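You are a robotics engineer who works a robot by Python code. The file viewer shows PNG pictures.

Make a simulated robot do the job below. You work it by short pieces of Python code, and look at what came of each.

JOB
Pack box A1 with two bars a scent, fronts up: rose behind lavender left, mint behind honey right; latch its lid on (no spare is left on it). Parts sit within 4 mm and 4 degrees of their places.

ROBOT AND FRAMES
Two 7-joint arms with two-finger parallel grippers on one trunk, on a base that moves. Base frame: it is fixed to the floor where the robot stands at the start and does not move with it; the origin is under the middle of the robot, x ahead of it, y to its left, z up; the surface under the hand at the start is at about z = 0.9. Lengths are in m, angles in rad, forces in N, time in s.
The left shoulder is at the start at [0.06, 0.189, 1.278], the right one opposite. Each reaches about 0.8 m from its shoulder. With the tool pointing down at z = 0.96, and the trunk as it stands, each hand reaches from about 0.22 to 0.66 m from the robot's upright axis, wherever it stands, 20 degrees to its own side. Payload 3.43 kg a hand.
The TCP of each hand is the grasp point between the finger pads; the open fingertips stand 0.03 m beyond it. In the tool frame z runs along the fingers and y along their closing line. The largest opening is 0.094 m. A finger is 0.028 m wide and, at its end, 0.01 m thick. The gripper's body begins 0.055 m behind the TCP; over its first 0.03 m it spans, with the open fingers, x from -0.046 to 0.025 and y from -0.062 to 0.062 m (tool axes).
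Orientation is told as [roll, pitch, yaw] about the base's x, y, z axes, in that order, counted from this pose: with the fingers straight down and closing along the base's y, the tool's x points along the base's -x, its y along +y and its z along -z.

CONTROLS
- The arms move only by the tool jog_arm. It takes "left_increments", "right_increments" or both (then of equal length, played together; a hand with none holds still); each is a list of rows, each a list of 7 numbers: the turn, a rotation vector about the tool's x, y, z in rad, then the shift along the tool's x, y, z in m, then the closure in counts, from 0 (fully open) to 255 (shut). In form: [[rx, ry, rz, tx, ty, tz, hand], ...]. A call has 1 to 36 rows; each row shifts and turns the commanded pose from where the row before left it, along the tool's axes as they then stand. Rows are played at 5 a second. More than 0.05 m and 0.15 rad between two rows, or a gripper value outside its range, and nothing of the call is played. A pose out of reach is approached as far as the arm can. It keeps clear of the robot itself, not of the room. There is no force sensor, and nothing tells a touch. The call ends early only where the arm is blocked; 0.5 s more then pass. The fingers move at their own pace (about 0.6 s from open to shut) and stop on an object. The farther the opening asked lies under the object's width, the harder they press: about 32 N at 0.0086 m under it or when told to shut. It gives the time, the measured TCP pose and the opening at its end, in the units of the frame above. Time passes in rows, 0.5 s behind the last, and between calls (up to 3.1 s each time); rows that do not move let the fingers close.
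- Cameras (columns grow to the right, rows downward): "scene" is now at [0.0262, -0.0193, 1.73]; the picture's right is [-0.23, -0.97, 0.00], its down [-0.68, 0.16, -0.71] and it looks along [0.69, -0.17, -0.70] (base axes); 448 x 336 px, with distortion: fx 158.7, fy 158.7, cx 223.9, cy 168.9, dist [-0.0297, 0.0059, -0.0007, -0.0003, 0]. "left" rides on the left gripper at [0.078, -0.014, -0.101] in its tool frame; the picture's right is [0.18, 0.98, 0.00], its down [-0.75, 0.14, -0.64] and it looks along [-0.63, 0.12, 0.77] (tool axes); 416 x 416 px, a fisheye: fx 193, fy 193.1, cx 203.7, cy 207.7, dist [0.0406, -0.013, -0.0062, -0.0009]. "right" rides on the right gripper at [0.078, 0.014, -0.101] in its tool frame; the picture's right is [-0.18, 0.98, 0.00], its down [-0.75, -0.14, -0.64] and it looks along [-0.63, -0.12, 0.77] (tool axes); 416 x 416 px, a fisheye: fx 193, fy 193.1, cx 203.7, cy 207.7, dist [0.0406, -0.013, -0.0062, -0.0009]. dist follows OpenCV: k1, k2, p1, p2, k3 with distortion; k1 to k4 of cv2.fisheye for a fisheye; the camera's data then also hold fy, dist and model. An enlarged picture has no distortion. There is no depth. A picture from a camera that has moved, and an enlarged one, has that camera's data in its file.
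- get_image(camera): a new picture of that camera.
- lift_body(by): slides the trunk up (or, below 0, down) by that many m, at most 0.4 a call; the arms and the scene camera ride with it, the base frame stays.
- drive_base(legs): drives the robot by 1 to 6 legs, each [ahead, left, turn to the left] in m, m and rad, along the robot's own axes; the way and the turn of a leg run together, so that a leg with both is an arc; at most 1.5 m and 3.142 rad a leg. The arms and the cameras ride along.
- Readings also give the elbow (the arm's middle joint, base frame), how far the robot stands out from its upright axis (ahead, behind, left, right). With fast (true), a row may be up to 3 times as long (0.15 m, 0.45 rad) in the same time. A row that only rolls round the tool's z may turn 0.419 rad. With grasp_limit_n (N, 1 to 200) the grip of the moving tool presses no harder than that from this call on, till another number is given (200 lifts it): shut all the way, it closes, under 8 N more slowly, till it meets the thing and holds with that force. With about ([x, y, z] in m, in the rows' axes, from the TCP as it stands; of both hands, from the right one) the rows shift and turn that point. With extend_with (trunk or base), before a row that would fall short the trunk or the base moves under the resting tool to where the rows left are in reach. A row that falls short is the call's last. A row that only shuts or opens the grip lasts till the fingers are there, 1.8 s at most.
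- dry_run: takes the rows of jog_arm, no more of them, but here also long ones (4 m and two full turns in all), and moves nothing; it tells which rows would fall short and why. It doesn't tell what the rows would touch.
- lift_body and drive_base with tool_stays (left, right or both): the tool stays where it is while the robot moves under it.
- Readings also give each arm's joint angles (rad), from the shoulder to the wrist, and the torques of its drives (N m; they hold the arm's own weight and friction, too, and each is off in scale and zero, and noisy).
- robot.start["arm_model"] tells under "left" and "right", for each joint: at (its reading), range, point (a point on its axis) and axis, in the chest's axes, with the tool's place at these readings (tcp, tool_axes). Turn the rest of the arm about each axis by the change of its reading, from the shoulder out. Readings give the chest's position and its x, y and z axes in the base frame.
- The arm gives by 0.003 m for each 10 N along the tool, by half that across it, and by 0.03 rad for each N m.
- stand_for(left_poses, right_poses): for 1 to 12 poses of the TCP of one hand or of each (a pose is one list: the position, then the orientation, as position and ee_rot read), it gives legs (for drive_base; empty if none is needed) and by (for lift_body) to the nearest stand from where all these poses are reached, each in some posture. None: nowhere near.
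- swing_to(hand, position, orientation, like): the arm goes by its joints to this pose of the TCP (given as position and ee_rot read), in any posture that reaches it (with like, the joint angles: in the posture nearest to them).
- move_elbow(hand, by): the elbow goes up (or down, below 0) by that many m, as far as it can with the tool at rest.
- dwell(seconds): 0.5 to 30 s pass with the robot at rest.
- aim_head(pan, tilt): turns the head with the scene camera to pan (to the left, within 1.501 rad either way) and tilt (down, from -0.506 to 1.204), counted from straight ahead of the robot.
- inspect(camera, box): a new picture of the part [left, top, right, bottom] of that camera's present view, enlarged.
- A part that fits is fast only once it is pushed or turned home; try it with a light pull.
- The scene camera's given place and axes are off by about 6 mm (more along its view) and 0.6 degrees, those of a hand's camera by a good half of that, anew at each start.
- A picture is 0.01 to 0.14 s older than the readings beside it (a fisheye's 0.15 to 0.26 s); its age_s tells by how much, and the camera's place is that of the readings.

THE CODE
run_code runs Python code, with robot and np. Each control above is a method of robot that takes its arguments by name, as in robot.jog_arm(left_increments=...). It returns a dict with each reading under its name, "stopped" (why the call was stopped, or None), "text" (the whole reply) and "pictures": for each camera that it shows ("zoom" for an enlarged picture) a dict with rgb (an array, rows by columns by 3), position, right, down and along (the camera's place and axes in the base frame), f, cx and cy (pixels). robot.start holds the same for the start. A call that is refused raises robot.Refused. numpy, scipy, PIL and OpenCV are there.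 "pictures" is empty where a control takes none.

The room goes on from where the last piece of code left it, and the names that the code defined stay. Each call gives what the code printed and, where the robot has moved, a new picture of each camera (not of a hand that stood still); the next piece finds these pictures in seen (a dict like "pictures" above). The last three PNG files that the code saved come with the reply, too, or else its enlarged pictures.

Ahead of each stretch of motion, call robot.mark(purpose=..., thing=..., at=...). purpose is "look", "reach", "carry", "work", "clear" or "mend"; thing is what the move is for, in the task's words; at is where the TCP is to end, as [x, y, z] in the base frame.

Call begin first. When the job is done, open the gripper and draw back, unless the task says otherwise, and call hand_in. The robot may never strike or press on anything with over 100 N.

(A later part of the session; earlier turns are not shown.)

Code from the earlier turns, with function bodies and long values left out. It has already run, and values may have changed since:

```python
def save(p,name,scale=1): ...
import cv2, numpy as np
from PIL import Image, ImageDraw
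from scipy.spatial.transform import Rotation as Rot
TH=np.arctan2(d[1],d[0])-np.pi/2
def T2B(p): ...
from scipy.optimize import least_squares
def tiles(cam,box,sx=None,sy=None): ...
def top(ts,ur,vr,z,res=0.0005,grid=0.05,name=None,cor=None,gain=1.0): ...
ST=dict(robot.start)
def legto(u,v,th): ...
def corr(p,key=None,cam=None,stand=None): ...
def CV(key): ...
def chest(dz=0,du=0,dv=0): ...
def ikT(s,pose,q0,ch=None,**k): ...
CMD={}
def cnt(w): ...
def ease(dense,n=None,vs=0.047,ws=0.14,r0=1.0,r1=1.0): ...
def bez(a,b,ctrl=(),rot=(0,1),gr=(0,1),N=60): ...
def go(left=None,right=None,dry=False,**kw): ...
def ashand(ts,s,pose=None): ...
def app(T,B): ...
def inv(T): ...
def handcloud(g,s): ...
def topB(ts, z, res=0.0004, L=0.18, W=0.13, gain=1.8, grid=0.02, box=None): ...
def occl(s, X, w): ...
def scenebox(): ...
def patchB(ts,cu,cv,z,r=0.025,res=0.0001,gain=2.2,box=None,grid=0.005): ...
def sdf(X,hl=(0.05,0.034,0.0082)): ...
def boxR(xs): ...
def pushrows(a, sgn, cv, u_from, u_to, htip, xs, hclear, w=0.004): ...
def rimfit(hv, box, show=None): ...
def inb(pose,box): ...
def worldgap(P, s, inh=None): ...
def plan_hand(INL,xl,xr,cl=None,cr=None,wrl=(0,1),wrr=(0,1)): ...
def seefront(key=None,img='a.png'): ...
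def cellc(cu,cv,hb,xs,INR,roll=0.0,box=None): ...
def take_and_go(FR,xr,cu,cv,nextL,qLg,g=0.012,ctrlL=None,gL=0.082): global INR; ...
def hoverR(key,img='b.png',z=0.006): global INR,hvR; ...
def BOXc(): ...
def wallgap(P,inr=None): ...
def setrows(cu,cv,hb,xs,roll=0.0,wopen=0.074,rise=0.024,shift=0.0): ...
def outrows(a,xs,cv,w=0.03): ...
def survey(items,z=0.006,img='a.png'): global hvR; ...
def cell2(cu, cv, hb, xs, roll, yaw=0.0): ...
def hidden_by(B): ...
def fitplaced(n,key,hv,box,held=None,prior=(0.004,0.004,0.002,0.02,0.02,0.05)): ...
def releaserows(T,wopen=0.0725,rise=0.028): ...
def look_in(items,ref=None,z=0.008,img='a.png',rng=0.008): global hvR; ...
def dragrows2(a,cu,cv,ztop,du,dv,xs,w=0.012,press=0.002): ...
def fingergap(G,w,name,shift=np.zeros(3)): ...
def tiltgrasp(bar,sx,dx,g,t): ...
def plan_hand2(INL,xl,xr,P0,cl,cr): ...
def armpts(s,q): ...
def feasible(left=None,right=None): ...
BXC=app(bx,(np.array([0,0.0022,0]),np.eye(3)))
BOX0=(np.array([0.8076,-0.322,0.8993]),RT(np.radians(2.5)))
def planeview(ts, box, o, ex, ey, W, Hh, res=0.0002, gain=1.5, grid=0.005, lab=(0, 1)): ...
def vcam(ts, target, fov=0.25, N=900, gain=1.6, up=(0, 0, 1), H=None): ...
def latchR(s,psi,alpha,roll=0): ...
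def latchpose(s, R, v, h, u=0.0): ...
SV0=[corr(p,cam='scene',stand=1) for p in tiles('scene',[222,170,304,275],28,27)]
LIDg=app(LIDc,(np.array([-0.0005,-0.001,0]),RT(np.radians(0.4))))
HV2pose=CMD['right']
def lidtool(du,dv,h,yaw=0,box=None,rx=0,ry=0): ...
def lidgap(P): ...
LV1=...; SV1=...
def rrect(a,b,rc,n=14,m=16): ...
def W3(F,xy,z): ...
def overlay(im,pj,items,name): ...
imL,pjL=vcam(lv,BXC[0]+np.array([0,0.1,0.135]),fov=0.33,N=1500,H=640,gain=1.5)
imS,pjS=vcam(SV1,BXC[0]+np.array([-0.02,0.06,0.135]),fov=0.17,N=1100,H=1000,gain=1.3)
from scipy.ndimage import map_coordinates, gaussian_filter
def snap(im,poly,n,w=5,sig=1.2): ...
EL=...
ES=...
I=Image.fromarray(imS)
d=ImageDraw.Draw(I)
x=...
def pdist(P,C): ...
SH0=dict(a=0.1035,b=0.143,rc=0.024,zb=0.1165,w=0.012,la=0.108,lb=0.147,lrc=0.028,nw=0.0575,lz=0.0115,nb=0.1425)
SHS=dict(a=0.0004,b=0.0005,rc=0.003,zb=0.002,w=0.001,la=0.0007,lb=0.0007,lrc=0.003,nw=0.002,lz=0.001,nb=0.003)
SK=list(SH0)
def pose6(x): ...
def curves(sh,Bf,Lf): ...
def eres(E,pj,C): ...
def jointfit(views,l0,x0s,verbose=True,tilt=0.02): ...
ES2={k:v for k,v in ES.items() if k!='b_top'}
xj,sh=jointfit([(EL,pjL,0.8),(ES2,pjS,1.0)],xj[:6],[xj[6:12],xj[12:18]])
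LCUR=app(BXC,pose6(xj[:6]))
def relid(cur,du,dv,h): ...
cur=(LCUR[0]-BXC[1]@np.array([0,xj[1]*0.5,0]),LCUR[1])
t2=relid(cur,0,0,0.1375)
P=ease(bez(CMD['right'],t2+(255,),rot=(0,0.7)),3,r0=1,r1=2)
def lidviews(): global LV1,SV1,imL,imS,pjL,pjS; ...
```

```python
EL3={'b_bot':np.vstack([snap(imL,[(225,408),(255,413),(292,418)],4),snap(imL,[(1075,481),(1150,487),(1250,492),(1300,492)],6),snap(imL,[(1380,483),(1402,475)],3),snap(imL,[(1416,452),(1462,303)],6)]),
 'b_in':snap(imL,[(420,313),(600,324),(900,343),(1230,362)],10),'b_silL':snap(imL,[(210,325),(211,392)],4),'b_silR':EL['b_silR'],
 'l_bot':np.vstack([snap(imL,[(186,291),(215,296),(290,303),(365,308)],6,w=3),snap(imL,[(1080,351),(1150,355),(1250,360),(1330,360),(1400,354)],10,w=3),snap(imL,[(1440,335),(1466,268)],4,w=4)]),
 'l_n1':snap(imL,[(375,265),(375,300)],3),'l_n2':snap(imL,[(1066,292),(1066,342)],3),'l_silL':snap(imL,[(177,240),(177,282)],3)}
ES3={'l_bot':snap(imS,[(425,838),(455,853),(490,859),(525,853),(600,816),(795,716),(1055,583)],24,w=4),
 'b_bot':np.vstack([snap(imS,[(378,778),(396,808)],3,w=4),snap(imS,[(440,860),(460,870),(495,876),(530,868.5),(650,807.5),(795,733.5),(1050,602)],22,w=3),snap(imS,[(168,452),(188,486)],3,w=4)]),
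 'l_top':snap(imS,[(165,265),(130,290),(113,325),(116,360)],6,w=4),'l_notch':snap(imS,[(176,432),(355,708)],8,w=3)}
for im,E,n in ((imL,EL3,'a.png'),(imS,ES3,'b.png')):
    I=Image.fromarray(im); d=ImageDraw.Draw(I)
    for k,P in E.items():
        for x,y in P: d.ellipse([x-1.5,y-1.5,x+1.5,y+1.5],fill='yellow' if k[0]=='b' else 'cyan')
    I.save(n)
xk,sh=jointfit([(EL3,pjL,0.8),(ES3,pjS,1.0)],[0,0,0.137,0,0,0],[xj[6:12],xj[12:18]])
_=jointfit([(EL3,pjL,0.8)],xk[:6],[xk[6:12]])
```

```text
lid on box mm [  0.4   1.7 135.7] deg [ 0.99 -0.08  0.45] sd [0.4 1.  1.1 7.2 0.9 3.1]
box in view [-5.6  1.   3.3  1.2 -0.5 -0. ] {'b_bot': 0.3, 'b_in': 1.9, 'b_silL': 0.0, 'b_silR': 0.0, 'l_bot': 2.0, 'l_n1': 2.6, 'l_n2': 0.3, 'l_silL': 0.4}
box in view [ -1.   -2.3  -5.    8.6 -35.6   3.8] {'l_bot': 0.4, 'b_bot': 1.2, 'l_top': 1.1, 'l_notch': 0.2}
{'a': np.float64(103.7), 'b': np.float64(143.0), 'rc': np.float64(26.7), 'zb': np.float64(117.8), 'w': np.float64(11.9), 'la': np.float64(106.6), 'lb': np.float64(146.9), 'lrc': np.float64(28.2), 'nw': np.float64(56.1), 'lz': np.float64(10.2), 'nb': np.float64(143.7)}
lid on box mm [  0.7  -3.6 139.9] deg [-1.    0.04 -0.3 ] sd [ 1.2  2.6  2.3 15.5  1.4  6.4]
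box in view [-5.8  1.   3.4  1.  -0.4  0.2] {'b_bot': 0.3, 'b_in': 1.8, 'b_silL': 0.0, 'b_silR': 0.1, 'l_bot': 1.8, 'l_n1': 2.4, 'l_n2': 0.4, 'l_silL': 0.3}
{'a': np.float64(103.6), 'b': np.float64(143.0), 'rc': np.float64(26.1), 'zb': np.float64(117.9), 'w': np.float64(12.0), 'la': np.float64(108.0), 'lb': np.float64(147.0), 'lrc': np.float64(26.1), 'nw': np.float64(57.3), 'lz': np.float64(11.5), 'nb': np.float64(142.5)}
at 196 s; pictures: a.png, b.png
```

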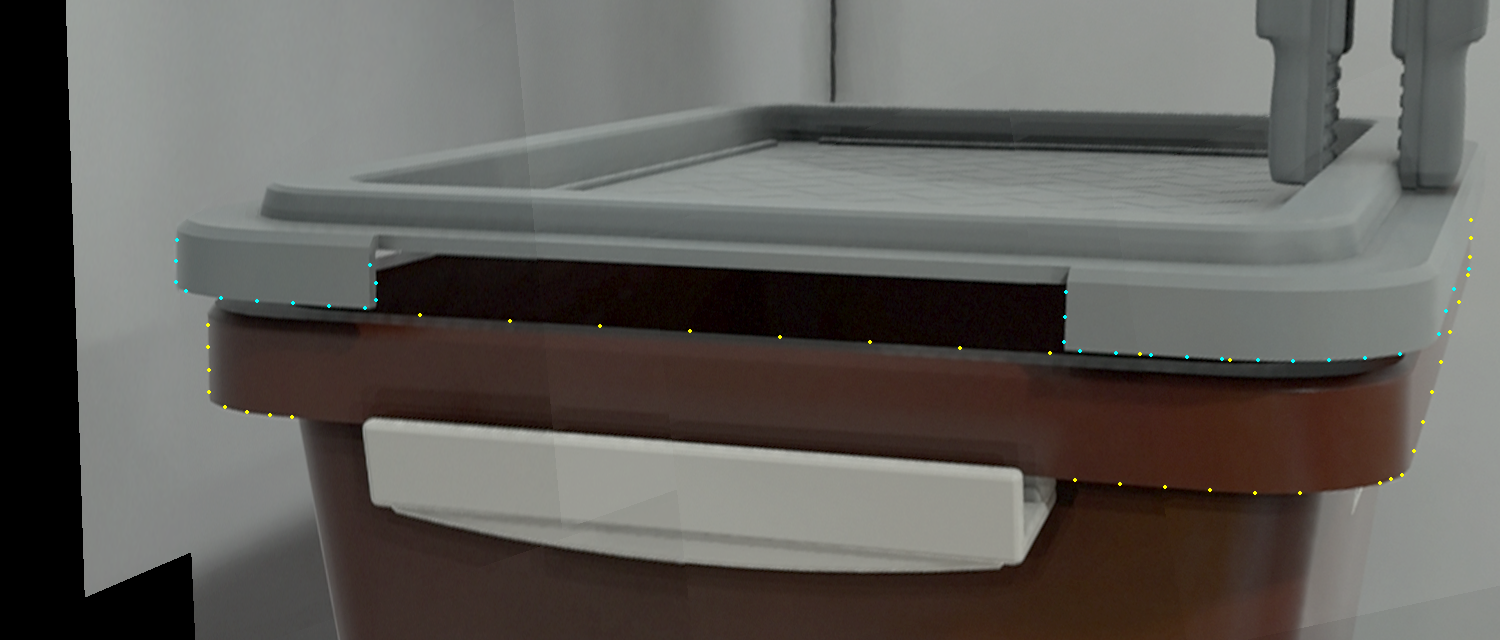

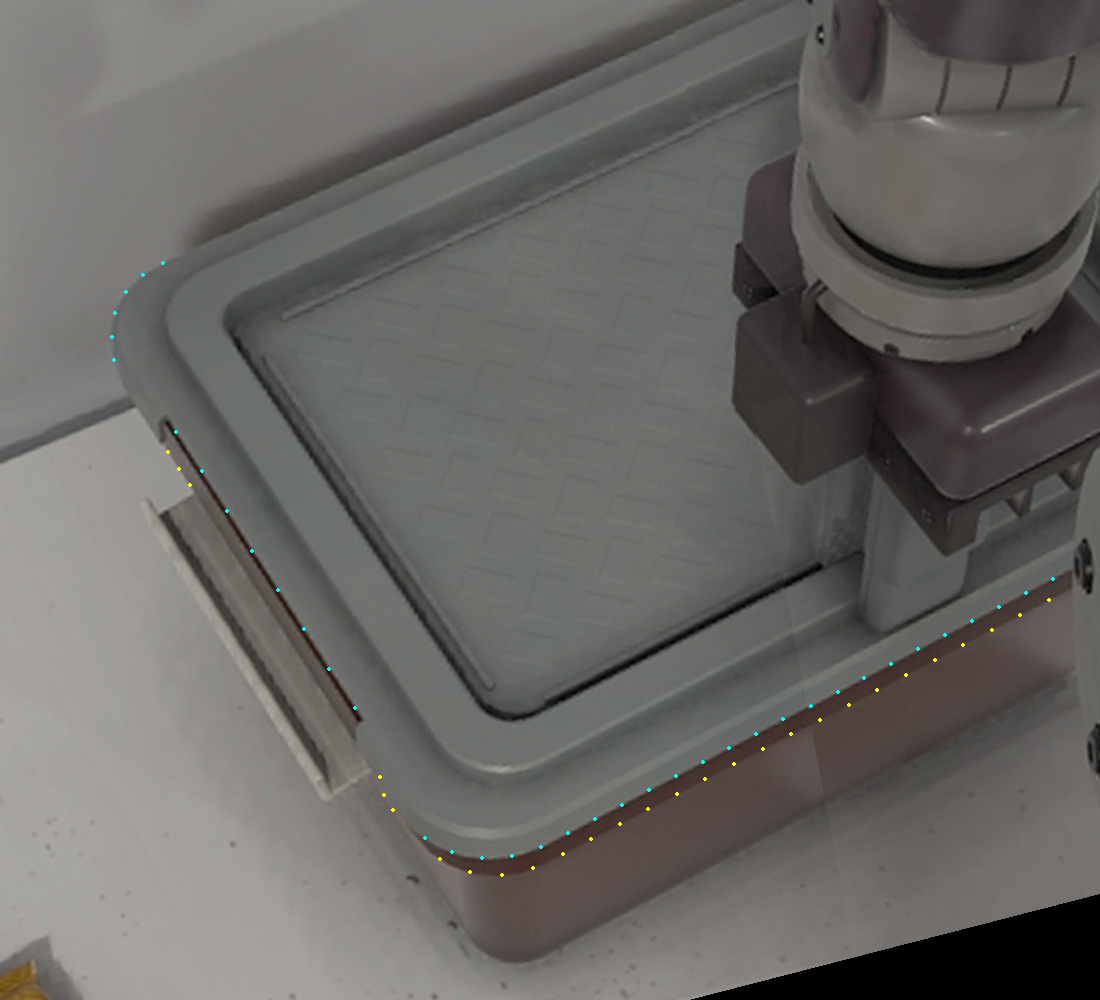

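```python
p,R,g=CMD['right']; P=[(p+np.array([0,0,-z]),R,255) for z in (0.0035,0.0065)]
r=go(None,P); print(ST['right_joint torques'])
lidviews(); save(imL,'a.png'); save(imS,'b.png')
hv=ashand(tiles('right',[4,4,250,200],50,50),'right',HV2pose); save(topB(hv,0.015,res=0.0004,L=0.185,W=0.135,box=LIDg,gain=1.8,grid=0.01),'c.png')
```

```text
right at [ 0.7192 -0.326   1.0724] off mm [ 0.1 -2.7  1.4] mrad [-2.  1. -2.] width 0.0135 q [0.405, 0.66, 0.271, 1.855, 0.003, 0.347, -2.012]
2 rows, t 196.7
[-0.82, -16.38, -6.99, -2.88, 0.0, -0.08, -0.2]
at 197 s; pictures: scene, right, a.png, b.png, c.png
```

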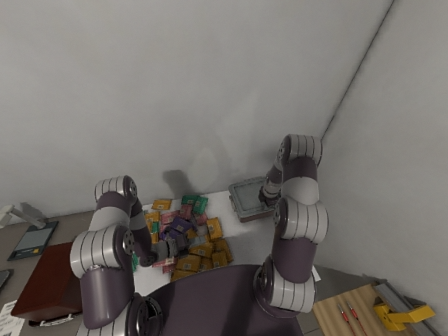

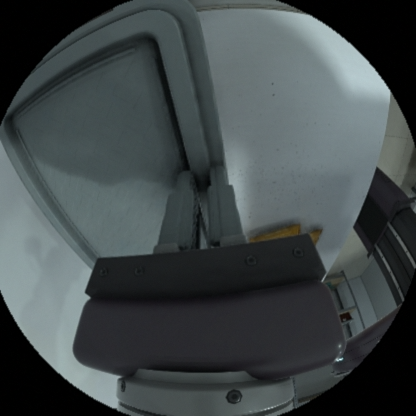

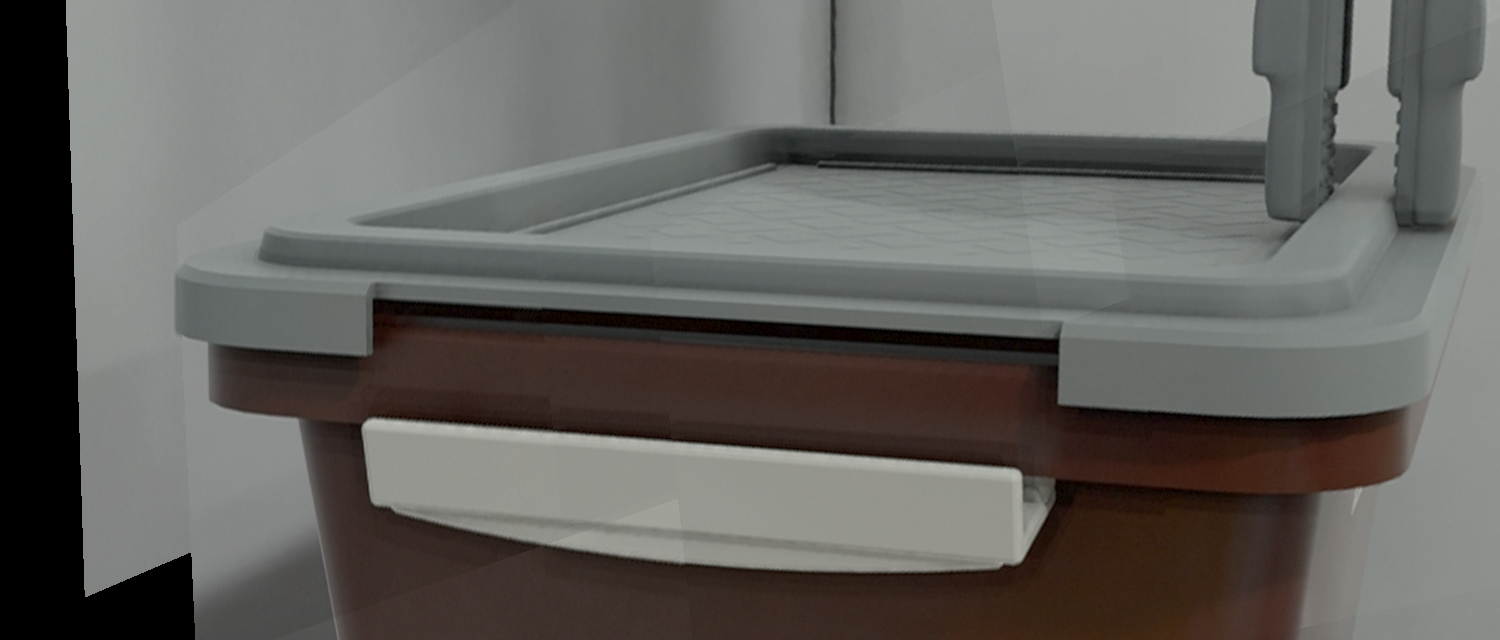

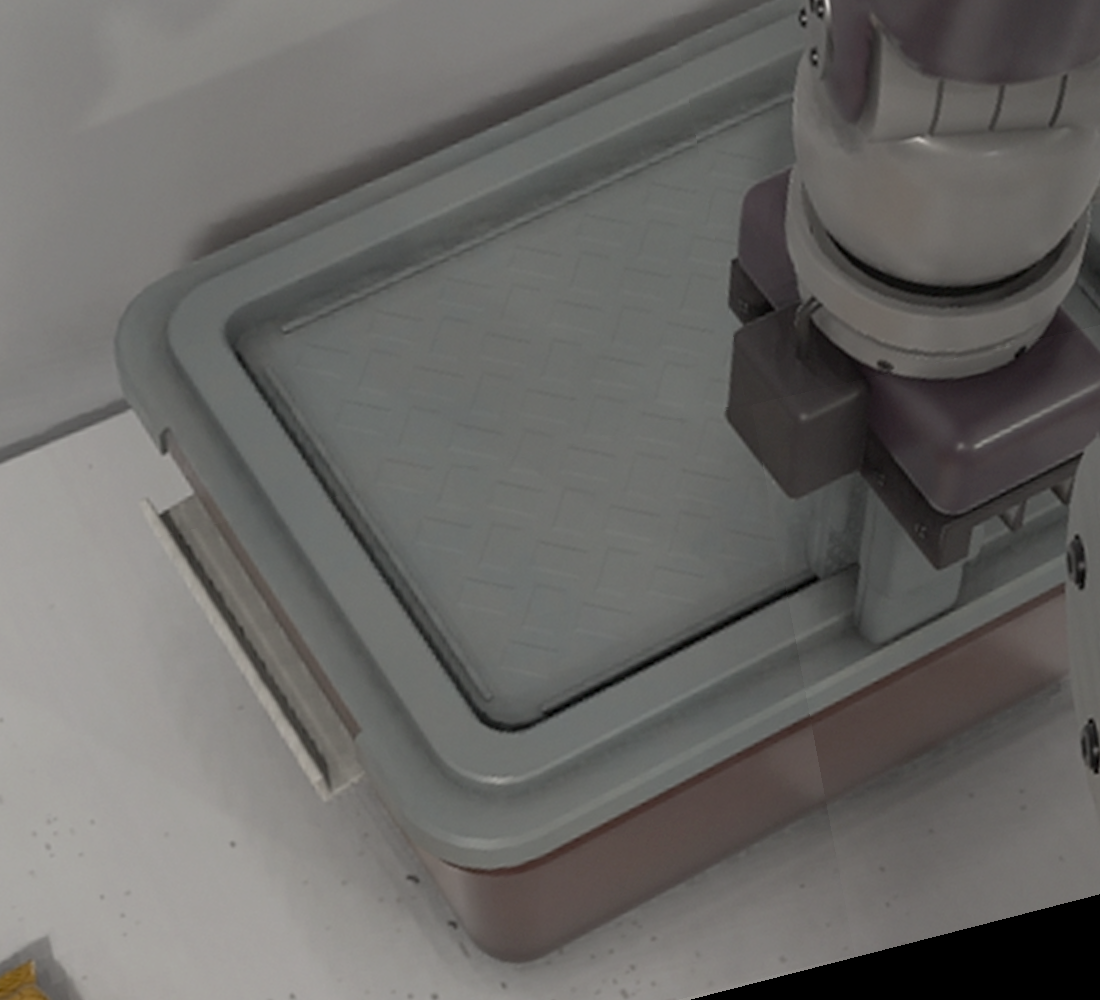

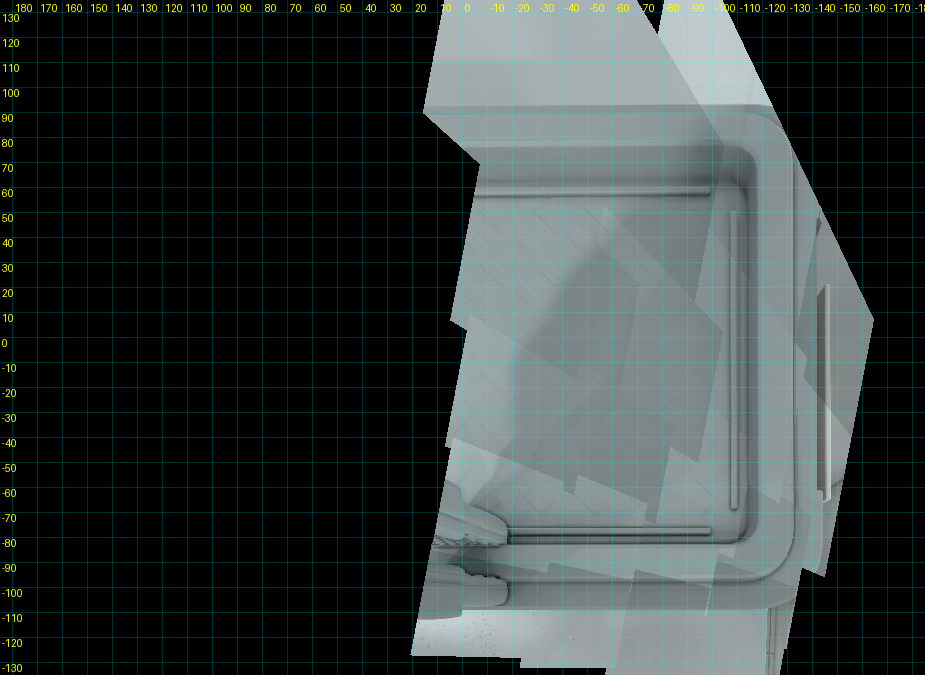

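```python
p,R,g=CMD['right']; P=[(p+np.array([-0.0007,0.0003,-0.003]),R,255),(p+np.array([-0.0008,0.0003,-0.0052]),R,255)]
r=go(None,P); print(ST['right_joint torques'])
lidviews(); save(imL,'a.png'); save(imS,'b.png')
hv=ashand(tiles('right',[4,4,250,200],50,50),'right',HV2pose); save(topB(hv,0.015,res=0.0004,L=0.185,W=0.135,box=LIDg,gain=1.8,grid=0.01),'c.png')
```

```text
right at [ 0.7182 -0.3252  1.0689] off mm [-0.1 -2.3  3.1] mrad [ 4.  1. -2.] width 0.0135 q [0.408, 0.67, 0.276, 1.85, 0.016, 0.34, -2.028]
2 rows, t 197.4
[-1.0, -14.88, -6.48, -2.83, -0.07, -0.24, -0.18]
at 197 s; pictures: scene, right, a.png, b.png, c.png
```

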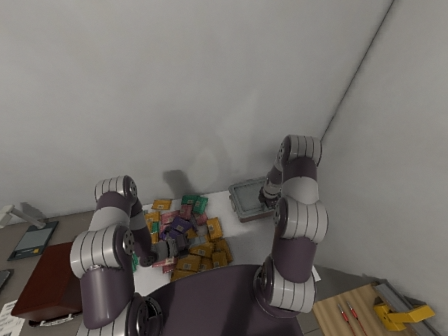

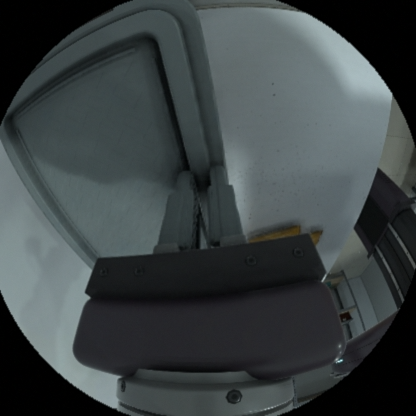

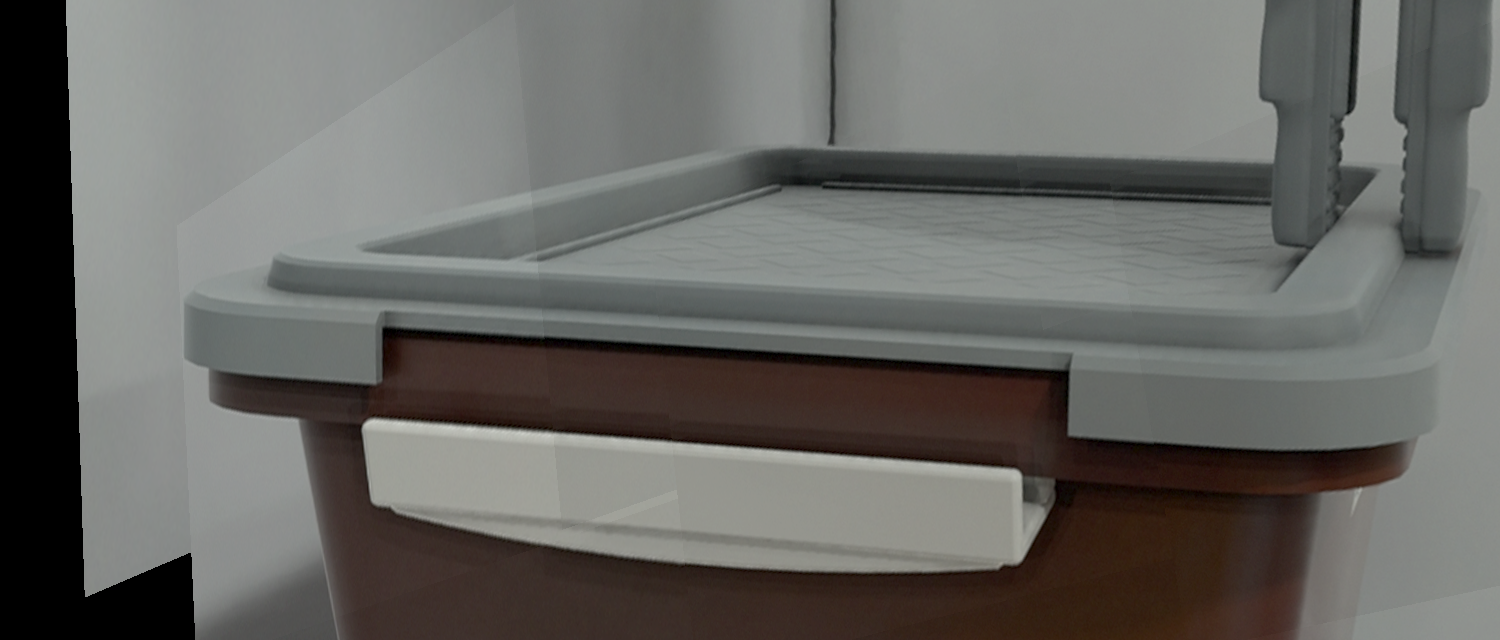

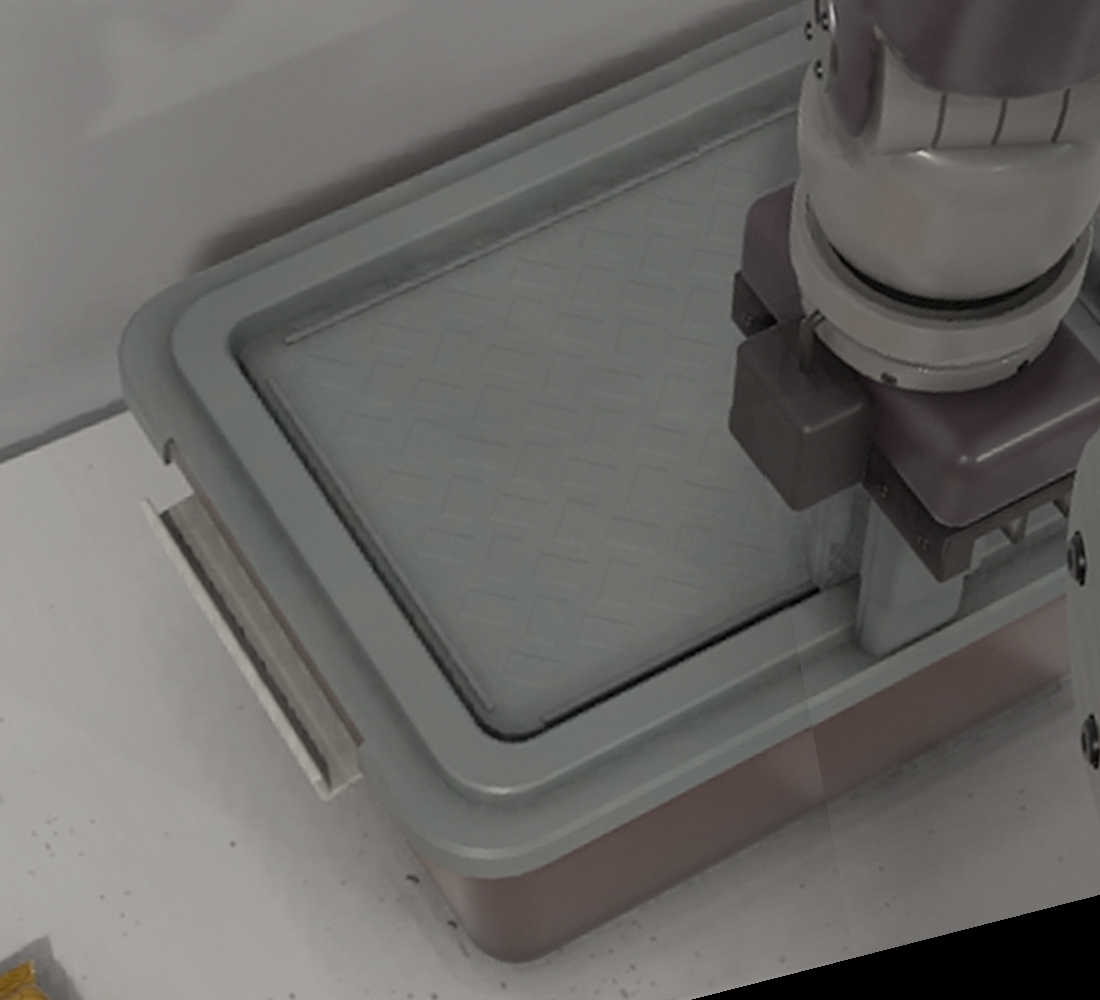

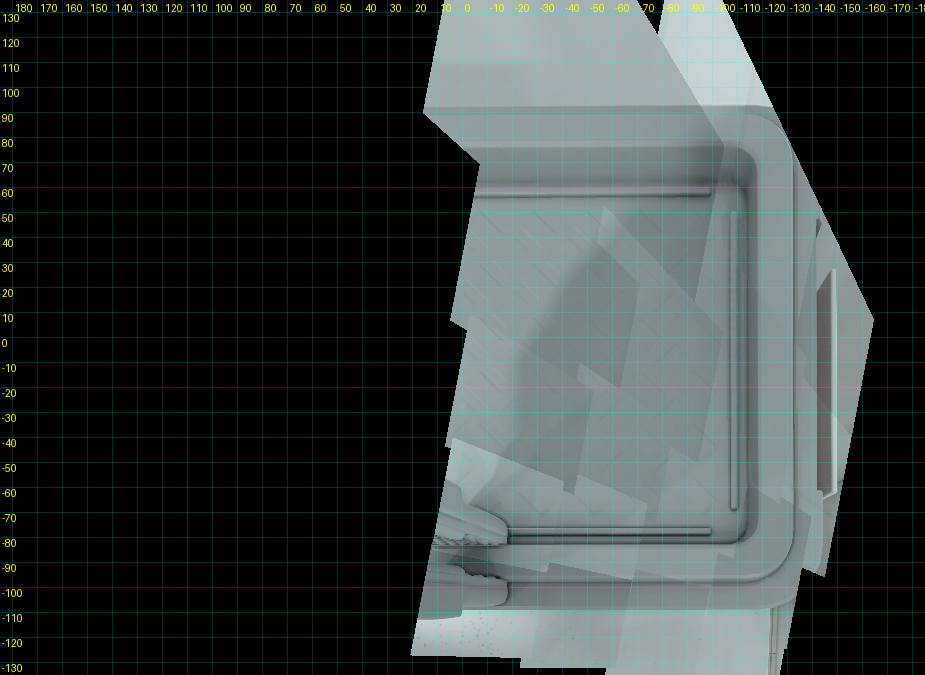

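```python
p,R,g=CMD['right']; up=np.array([0,0,1.])
robot.mark(purpose='clear',thing='lid of box A1',at=T2B(p+0.05*up).tolist())
go_=cnt(0.028); P=[(p,R,go_),(p+0.012*up,R,go_),(p+0.035*up,R,go_),(p+0.05*up,R,go_)]
r=go(None,P)
lidviews(); save(imL,'a.png')
HV5=tiles('right',[4,4,300,262],50,50); HV5pose=CMD['right']; hv=ashand(HV5,'right')
save(topB(hv,0.141,res=0.0003,L=0.185,W=0.125,box=BXC,gain=1.8,grid=0.01),'b.png')
save(imS,'c.png')
```

```text
right at [ 0.7167 -0.3268  1.1172] off mm [-1.6 -3.8  1.4] mrad [ 4.  1. -2.] width 0.0283 q [0.412, 0.557, 0.234, 1.892, 0.012, 0.452, -2.026]
4 rows, t 198.9
at 199 s; pictures: scene, right, a.png, b.png, c.png
```

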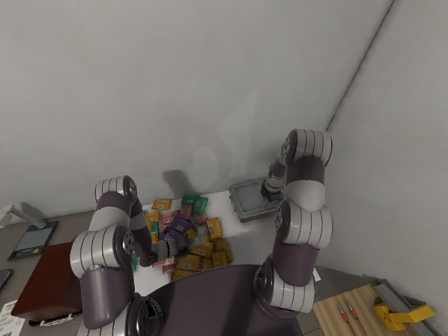

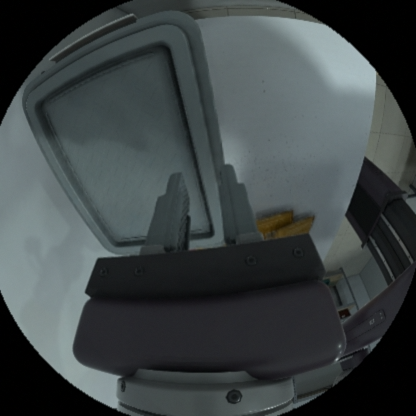

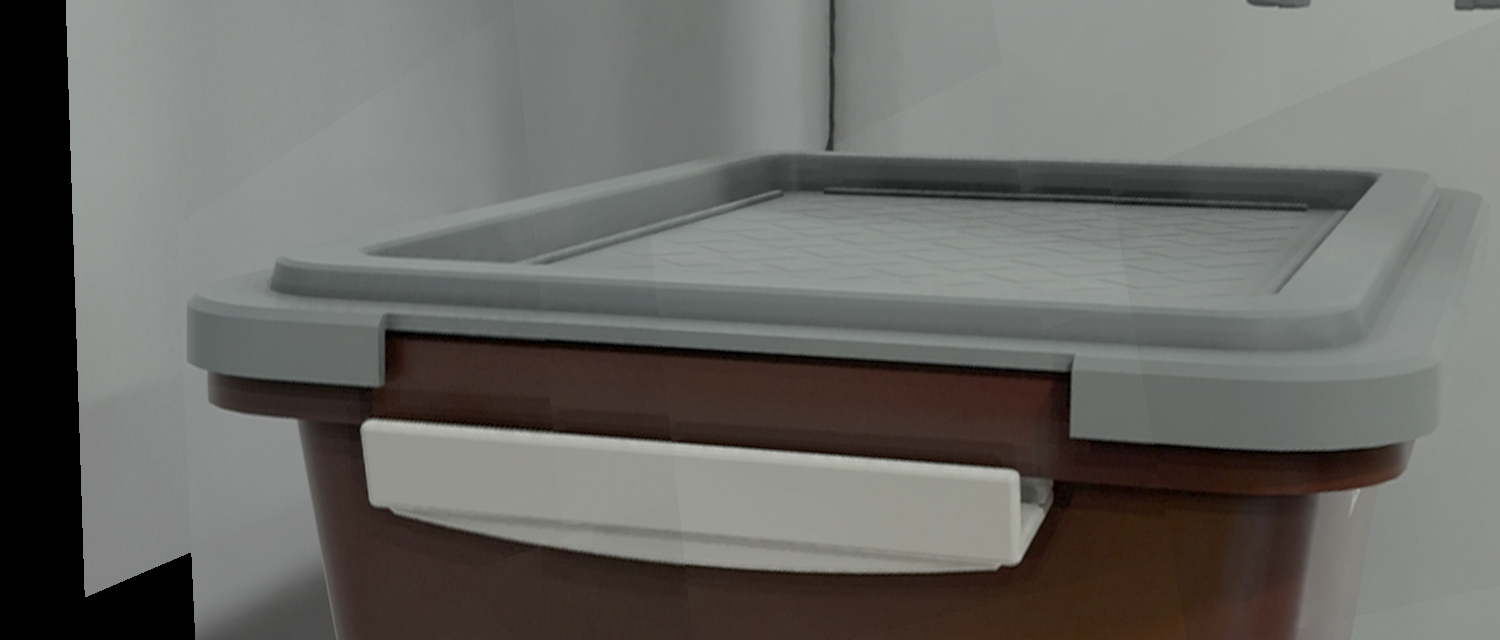

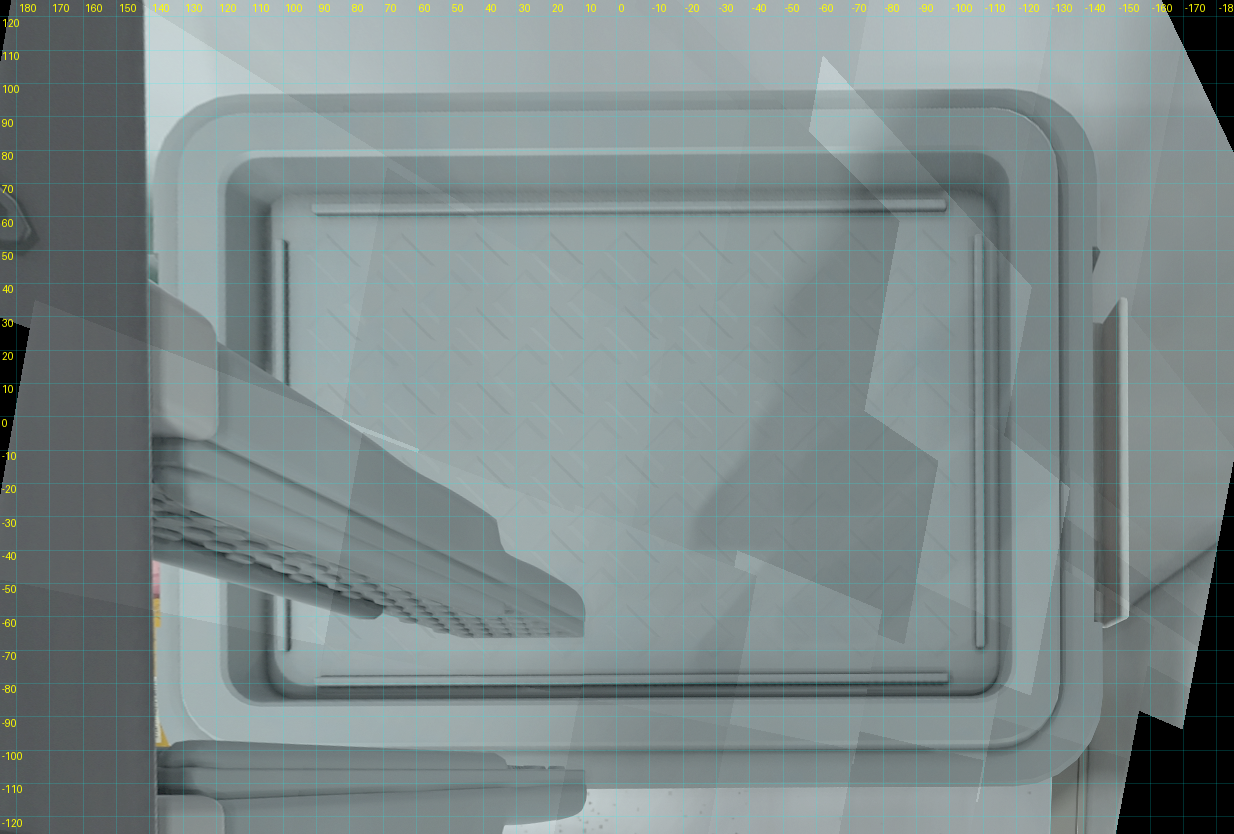

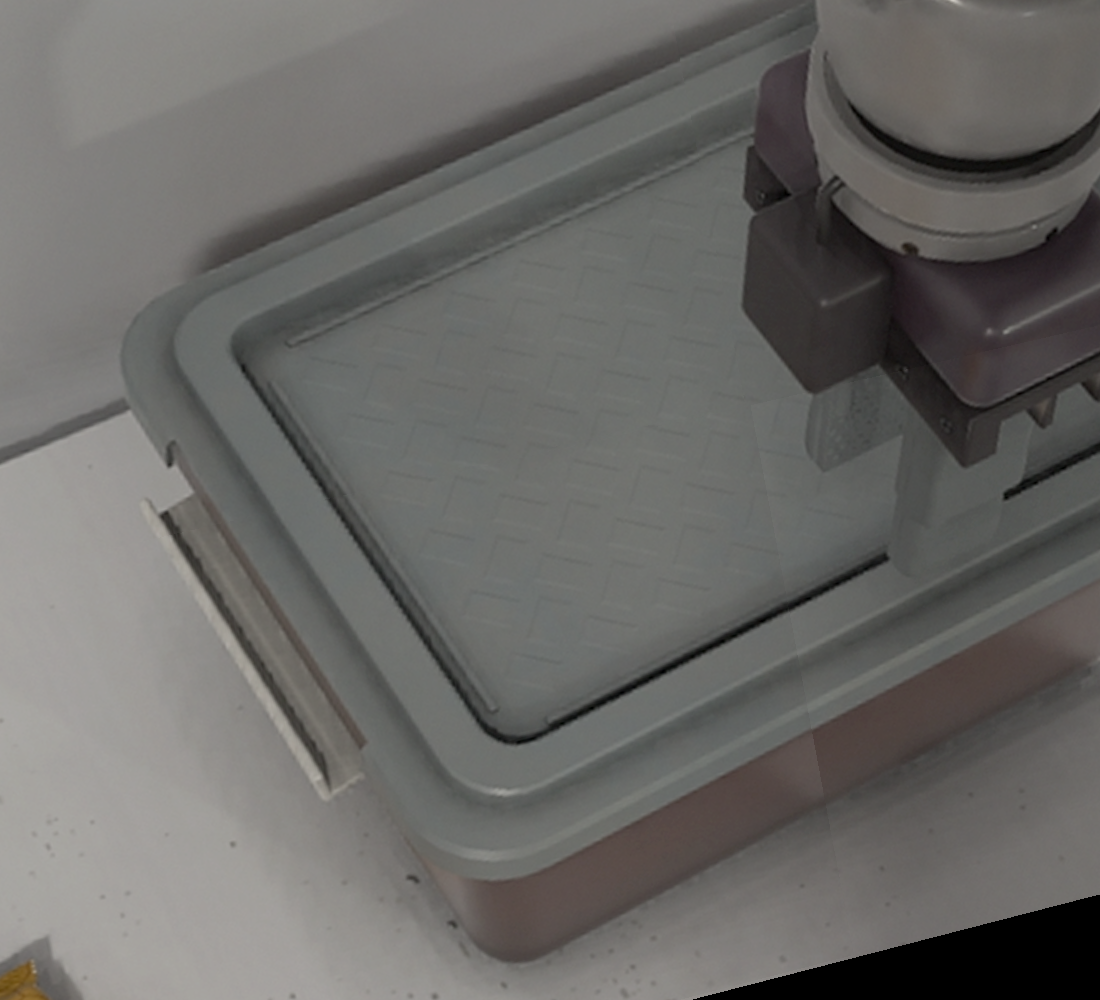

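```python
def bframe(x): return app(app(BXC,(np.array([0,0,.13]),np.eye(3))),app(pose6(x),(np.array([0,0,-.13]),np.eye(3))))
EL4={'b_bot':np.vstack([snap(imL,[(223,408),(253,413),(290,418)],4),snap(imL,[(1075,481),(1150,487),(1250,492),(1300,492)],6),snap(imL,[(1380,483),(1402,475)],3)]),
 'b_silL':snap(imL,[(208,380),(209,395)],2),
 'l_bot':np.vstack([snap(imL,[(215,372),(290,380),(375,386)],6,w=3),snap(imL,[(1080,438),(1150,443),(1250,449),(1330,449),(1400,441)],10,w=3)]),
 'l_n1':snap(imL,[(385,345),(385,378)],3,w=2),'l_n2':snap(imL,[(1070,380),(1070,430)],3),'l_silL':snap(imL,[(188,315),(188,355)],3),'l_silR':np.array([[1483.,205]])}
xs_,sh=jointfit([(EL4,pjL,0.8)],[0,0,0.126,0,0,0],[xk[6:12]],tilt=0.002)
BfL=bframe(xs_[6:12]); BfS=bframe(xj[12:18])
def tri2(obs,x0):
    r=least_squares(lambda X:np.concatenate([pj(F[0]+F[1]@X)-np.array(uv) for pj,F,uv in obs]),x0,x_scale=1e-3); return (r.x*1e3).round(1),r.fun.round(1)
print('hook top near',tri2([(pjL,BfL,(1013,470)),(pjS,BfS,(320,781))],[-.05,.16,.12]))
print('hook top far',tri2([(pjL,BfL,(364,421)),(pjS,BfS,(146,501))],[.05,.16,.12]))
print('corner near',tri2([(pjL,BfL,(1017,563)),(pjS,BfS,(329,798))],[-.05,.16,.11]))
lv=ashand(LV1,'left')
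A=planeview(lv,BfL,(-0.0525,0.15,0.122),(0,-1,0),(0,0,1),0.025,0.025,res=0.00008)
Bq=planeview(CV('r1'),app(BOX0,(np.array([0,0,0.0012]),np.eye(3))),(-0.0525,0.15,0.122),(0,-1,0),(0,0,1),0.025,0.025,res=0.00008)
save(np.hstack([A,Bq]),'a.png'); save(imL[400:600,930:1130],'b.png',5)
```

```text
lid on box mm [  0.   -1.  124.3] deg [-0.01 -0.03  0.41] sd [1.3 3.4 2.1 2.  1.4 6.3]
box in view [-4.9 -0.6  4.  -1.6 -0.8  0.7] {'b_bot': 0.3, 'b_silL': 0.1, 'l_bot': 0.2, 'l_n1': 0.5, 'l_n2': 0.1, 'l_silL': 0.1, 'l_silR': 0.0}
{'a': np.float64(103.5), 'b': np.float64(143.0), 'rc': np.float64(25.1), 'zb': np.float64(117.1), 'w': np.float64(12.0), 'la': np.float64(108.0), 'lb': np.float64(147.0), 'lrc': np.float64(29.1), 'nw': np.float64(56.6), 'lz': np.float64(11.5), 'nb': np.float64(142.5)}
hook top near (array([-52.5, 157.5, 121.2]), array([ 2.3,  1.3, -2.7, -4.3]))
hook top far (array([ 53.4, 156.9, 120.8]), array([ 1.1,  0.6, -1.7, -1.6]))
corner near (array([-52.3, 154.8, 107. ]), array([-0.2, -0.1,  0.3,  0.5]))
at 199 s; pictures: a.png, b.png
```

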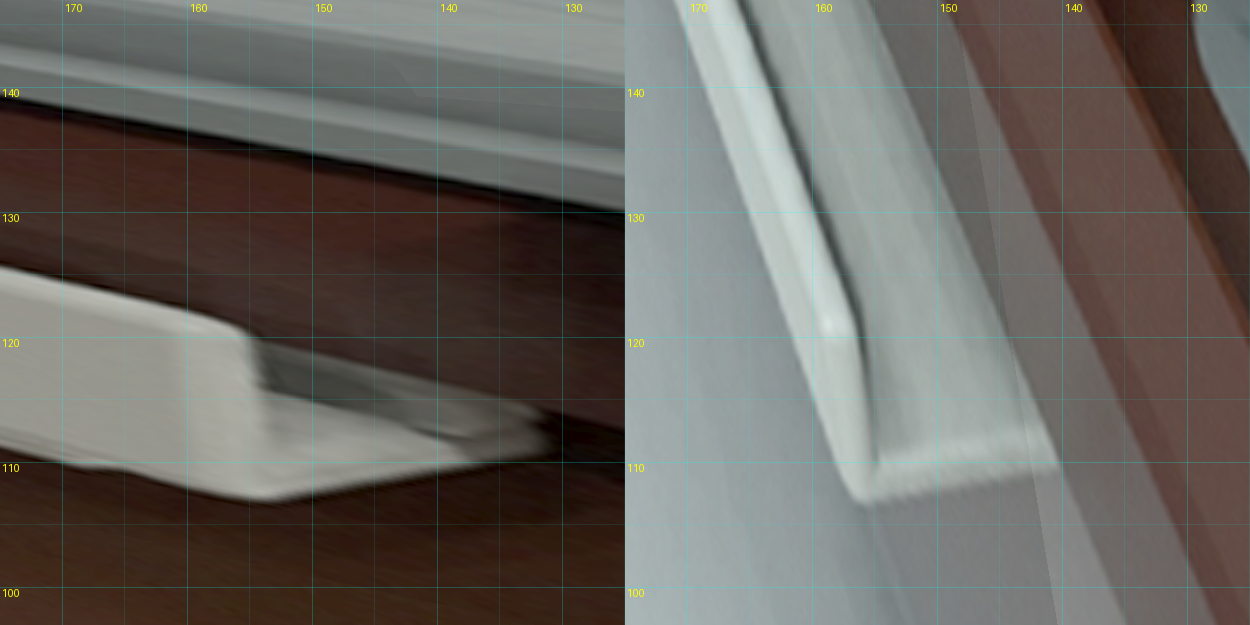

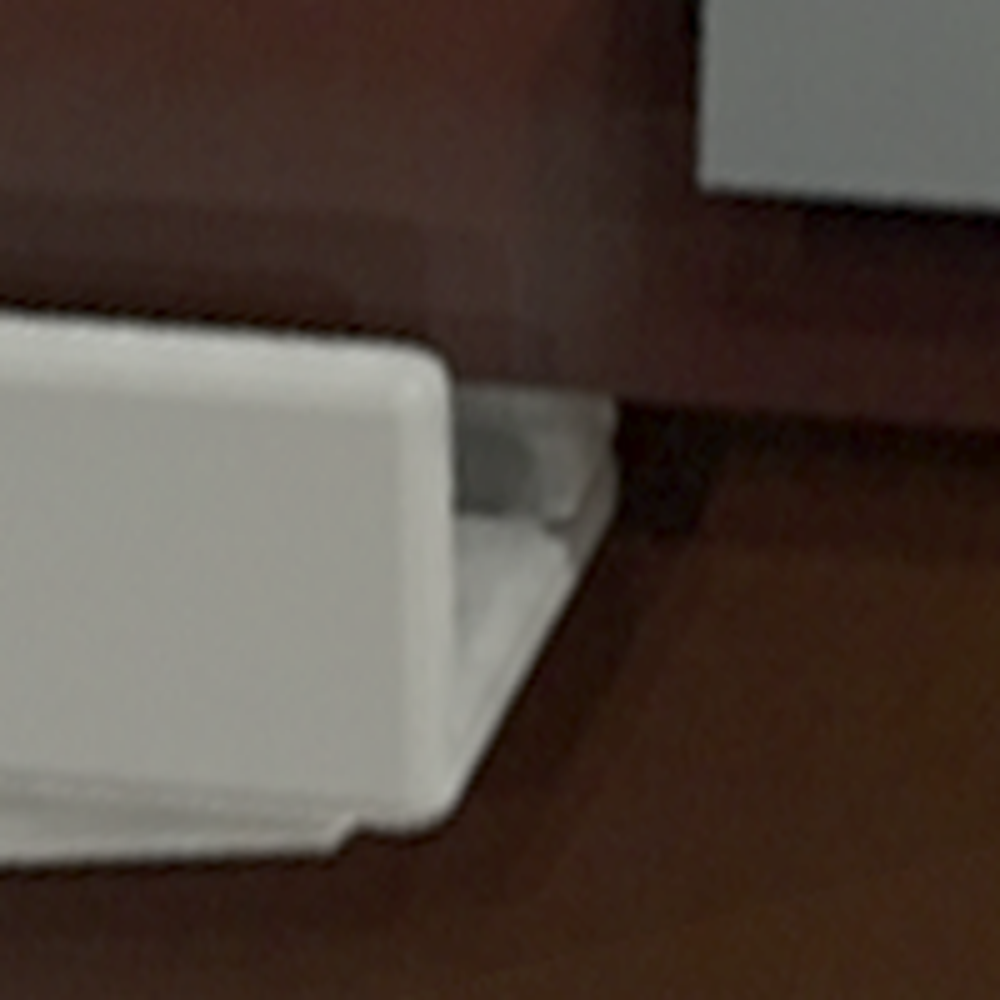

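```python
def nosepose(s,R,v,h,u=0.0,box=None):
    # centre of the upper finger's rounded nose (its leading edge) at |v|,h of the box
    b=box or BXC; sg=1 if s=='left' else -1; ysg=np.sign(R[2,1]); xo=0.0 if s=='left' else 0.012
    return (b[0]+b[1]@np.array([u,sg*v,h])-R@np.array([xo,ysg*0.005,0.025]),R)
def boxgap(P,s,box=None):
    b=box or BXC; out=[]
    for p,R,g in P:
        W=handcloud(g,s)@R.T+p; X=np.abs((W-b[0])@b[1]); X[:,2]=W[:,2]-b[0][2]
        d1=np.linalg.norm(np.maximum(np.c_[X[:,0]-.108,X[:,1]-.147,np.abs(X[:,2]-.1305)-.0135],0),axis=1)
        d2=np.linalg.norm(np.maximum(np.c_[X[:,0]-.053,X[:,1]-.160,np.abs(X[:,2]-.112)-.010],0),axis=1)
        d3=np.linalg.norm(np.maximum(np.c_[X[:,0]-.094,X[:,1]-.133,X[:,2]-.12],0),axis=1)
        fl=np.where(W[:,1]>-0.11,0.96,0.9)
        out.append((int(1e3*min(d1.min(),d2.min(),d3.min())),int(1e3*min((W[:,2]-fl).min(),(1.0-W[:,0]).min(),(W[:,1]+0.82).min()))))
    return out
RLl=latchR('left',0,66,-90)
for dv in (-0.11,-0.135):
  ch=chest(dv=dv)
  for psi in (25,35):
    RLr=latchR('right',psi,68,-90)
    for v,h in ((0.178,0.088),(0.150,0.133)):
        q,e1,e2=ikT('right',nosepose('right',RLr,v,h),[0.85,1.4,0.25,0.9,-2,-1.3,-1.0],ch=ch); print(dv,psi,q.round(2),round(e1,4),round(e2,4),RLr[:,0].round(2))
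  for v,h in ((0.178,0.088),(0.150,0.133)):
        q,e1,e2=ikT('left',nosepose('left',RLl,v,h),[0,1.2,0.4,1.1,-1.6,-1.1,-1.3],ch=ch); print(dv,'left',q.round(2),round(e1,4),round(e2,4))
print(boxgap([nosepose('left',RLl,0.178,0.088)+(255,)],'left'),boxgap([nosepose('right',RLr,0.178,0.088)+(255,)],'right'))
print(ST['robot x, y, heading'],ST['stands out'],legto(0.315,-0.125,TH))
I=top(SV0+CV('s4'),(0.6,1.0),(-0.2,0.25),0.93,res=0.0006); I.save('a.png')
```

```text
-0.11 25 [ 0.85  2.01 -0.21  0.35 -2.11 -1.69  2.44] 0.0138 0.0309 [-0.92  0.39  0.  ]
-0.11 25 [ 0.81  1.66 -0.05  0.74 -2.1  -1.6   2.28] 0.0002 0.0007 [-0.92  0.39  0.  ]
-0.11 35 [ 0.79  2.18 -0.42  0.06 -2.06 -1.69 -2.97] 0.0769 0.5041 [-0.84  0.54  0.  ]
-0.11 35 [ 0.77  2.13 -0.42  0.06 -2.02 -1.75 -2.97] 0.0753 0.4504 [-0.84  0.54  0.  ]
-0.11 left [-0.05  1.26  0.43  1.13 -1.63 -1.15 -1.22] 0.0 0.0
-0.11 left [-0.11  1.11  0.44  1.24 -1.58 -1.13 -1.19] 0.0 0.0
-0.135 25 [ 0.82  1.99 -0.19  0.39 -2.1  -1.67  2.42] 0.0026 0.0058 [-0.92  0.39  0.  ]
-0.135 25 [ 0.78  1.55  0.01  0.9  -2.08 -1.52  2.2 ] 0.0002 0.0005 [-0.92  0.39  0.  ]
-0.135 35 [ 0.76  2.19 -0.42  0.06 -2.05 -1.68 -2.97] 0.0778 0.501 [-0.84  0.54  0.  ]
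-0.135 35 [ 0.73  2.14 -0.42  0.06 -2.01 -1.73 -2.97] 0.0798 0.45 [-0.84  0.54  0.  ]
-0.135 left [ 0.01  1.26  0.43  1.14 -1.69 -1.17 -1.22] 0.0 0.0
-0.135 left [-0.06  1.11  0.44  1.25 -1.64 -1.15 -1.2 ] 0.0 0.0
[(16, 8)] [(15, 58)]
[0.3016, -0.0844, -0.307] [0.456, 0.243, 0.258, 0.443] [0.0017860242934187693, -0.13684190939677585, -0.00366969947753798]
at 199 s; pictures: a.png
```

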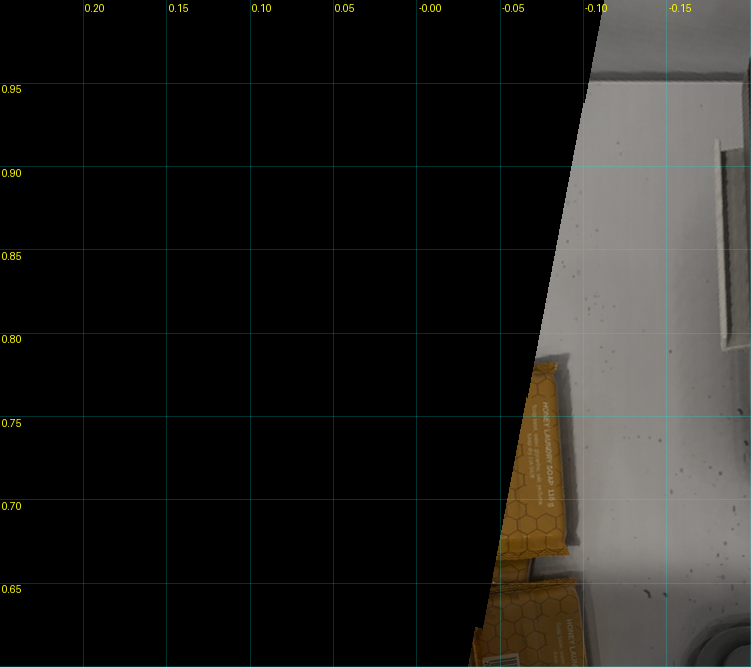

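```python
NOSE={'left':np.array([0,0.005,0.025]),'right':np.array([0.013,0.0,0.029])}
def nosepose(s,R,v,h,u=0.0,box=None):
    b=box or BXC; sg=1 if s=='left' else -1; n=NOSE[s].copy()
    if s=='left': n[1]*=np.sign(R[2,1])
    else:
        e=R.T@(b[1]@np.array([0,1.,0])); e=e[1:]/np.linalg.norm(e[1:]); n=np.array([0.013,np.sign(e[0])*0.005+0.004*e[0],0.025+0.004*e[1]])
    return (b[0]+b[1]@np.array([u,sg*v,h])-R@n,R)
for dv in (-0.11,-0.135):
  ch=chest(dv=dv)
  for psi in (30,35,40):
    RLr=latchR('right',psi,68,0)
    for v,h in ((0.175,0.092),(0.146,0.136)):
        q,e1,e2=ikT('right',nosepose('right',RLr,v,h),[0.85,1.4,0.25,0.9,-2,-1.3,-2.5],ch=ch); print(dv,psi,q.round(2),round(e1,4),round(e2,4),boxgap([nosepose('right',RLr,v,h)+(255,)],'right'))
SV2=[corr(p,cam='scene',stand=1) for p in tiles('scene',[165,185,245,240],40,28)]
I=top(SV2,(0.6,1.0),(-0.2,0.25),0.93,res=0.0006); I.save('a.png')
lv=ashand(tiles('left',[20,20,215,170],50,50),'left'); im,pj=vcam(lv,np.array([0.78,-0.02,0.93]),fov=0.6,N=900,H=700,gain=1.6); save(im,'b.png')
```

```text
-0.11 30 [ 0.88  2.01 -0.19  0.36 -2.07 -1.67 -2.27] 0.0023 0.0051 [(15, 51)]
-0.11 30 [ 0.84  1.49  0.18  0.79 -2.05 -1.52 -2.51] 0.0 0.0001 [(0, 80)]
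-0.11 35 [ 0.89  1.78  0.03  0.56 -2.01 -1.55 -2.42] 0.0001 0.0003 [(15, 59)]
-0.11 35 [ 0.86  1.42  0.24  0.88 -1.98 -1.46 -2.57] 0.0 0.0 [(0, 88)]
-0.11 40 [ 0.9   1.66  0.14  0.68 -1.94 -1.47 -2.51] 0.0 0.0001 [(15, 60)]
-0.11 40 [ 0.87  1.36  0.3   0.96 -1.89 -1.41 -2.63] 0.0 0.0 [(0, 98)]
-0.135 30 [ 0.84  1.74  0.06  0.59 -2.05 -1.55 -2.44] 0.0001 0.0002 [(15, 51)]
-0.135 30 [ 0.81  1.4   0.25  0.9  -2.02 -1.46 -2.58] 0.0 0.0 [(0, 80)]
-0.135 35 [ 0.86  1.63  0.16  0.71 -1.98 -1.48 -2.52] 0.0 0.0001 [(15, 59)]
-0.135 35 [ 0.82  1.34  0.31  0.98 -1.94 -1.41 -2.64] 0.0 0.0 [(0, 88)]
-0.135 40 [ 0.87  1.55  0.24  0.8  -1.9  -1.42 -2.6 ] 0.0 0.0 [(15, 60)]
-0.135 40 [ 0.83  1.29  0.36  1.04 -1.85 -1.37 -2.7 ] 0.0 0.0001 [(0, 98)]
at 199 s; pictures: a.png, b.png
```

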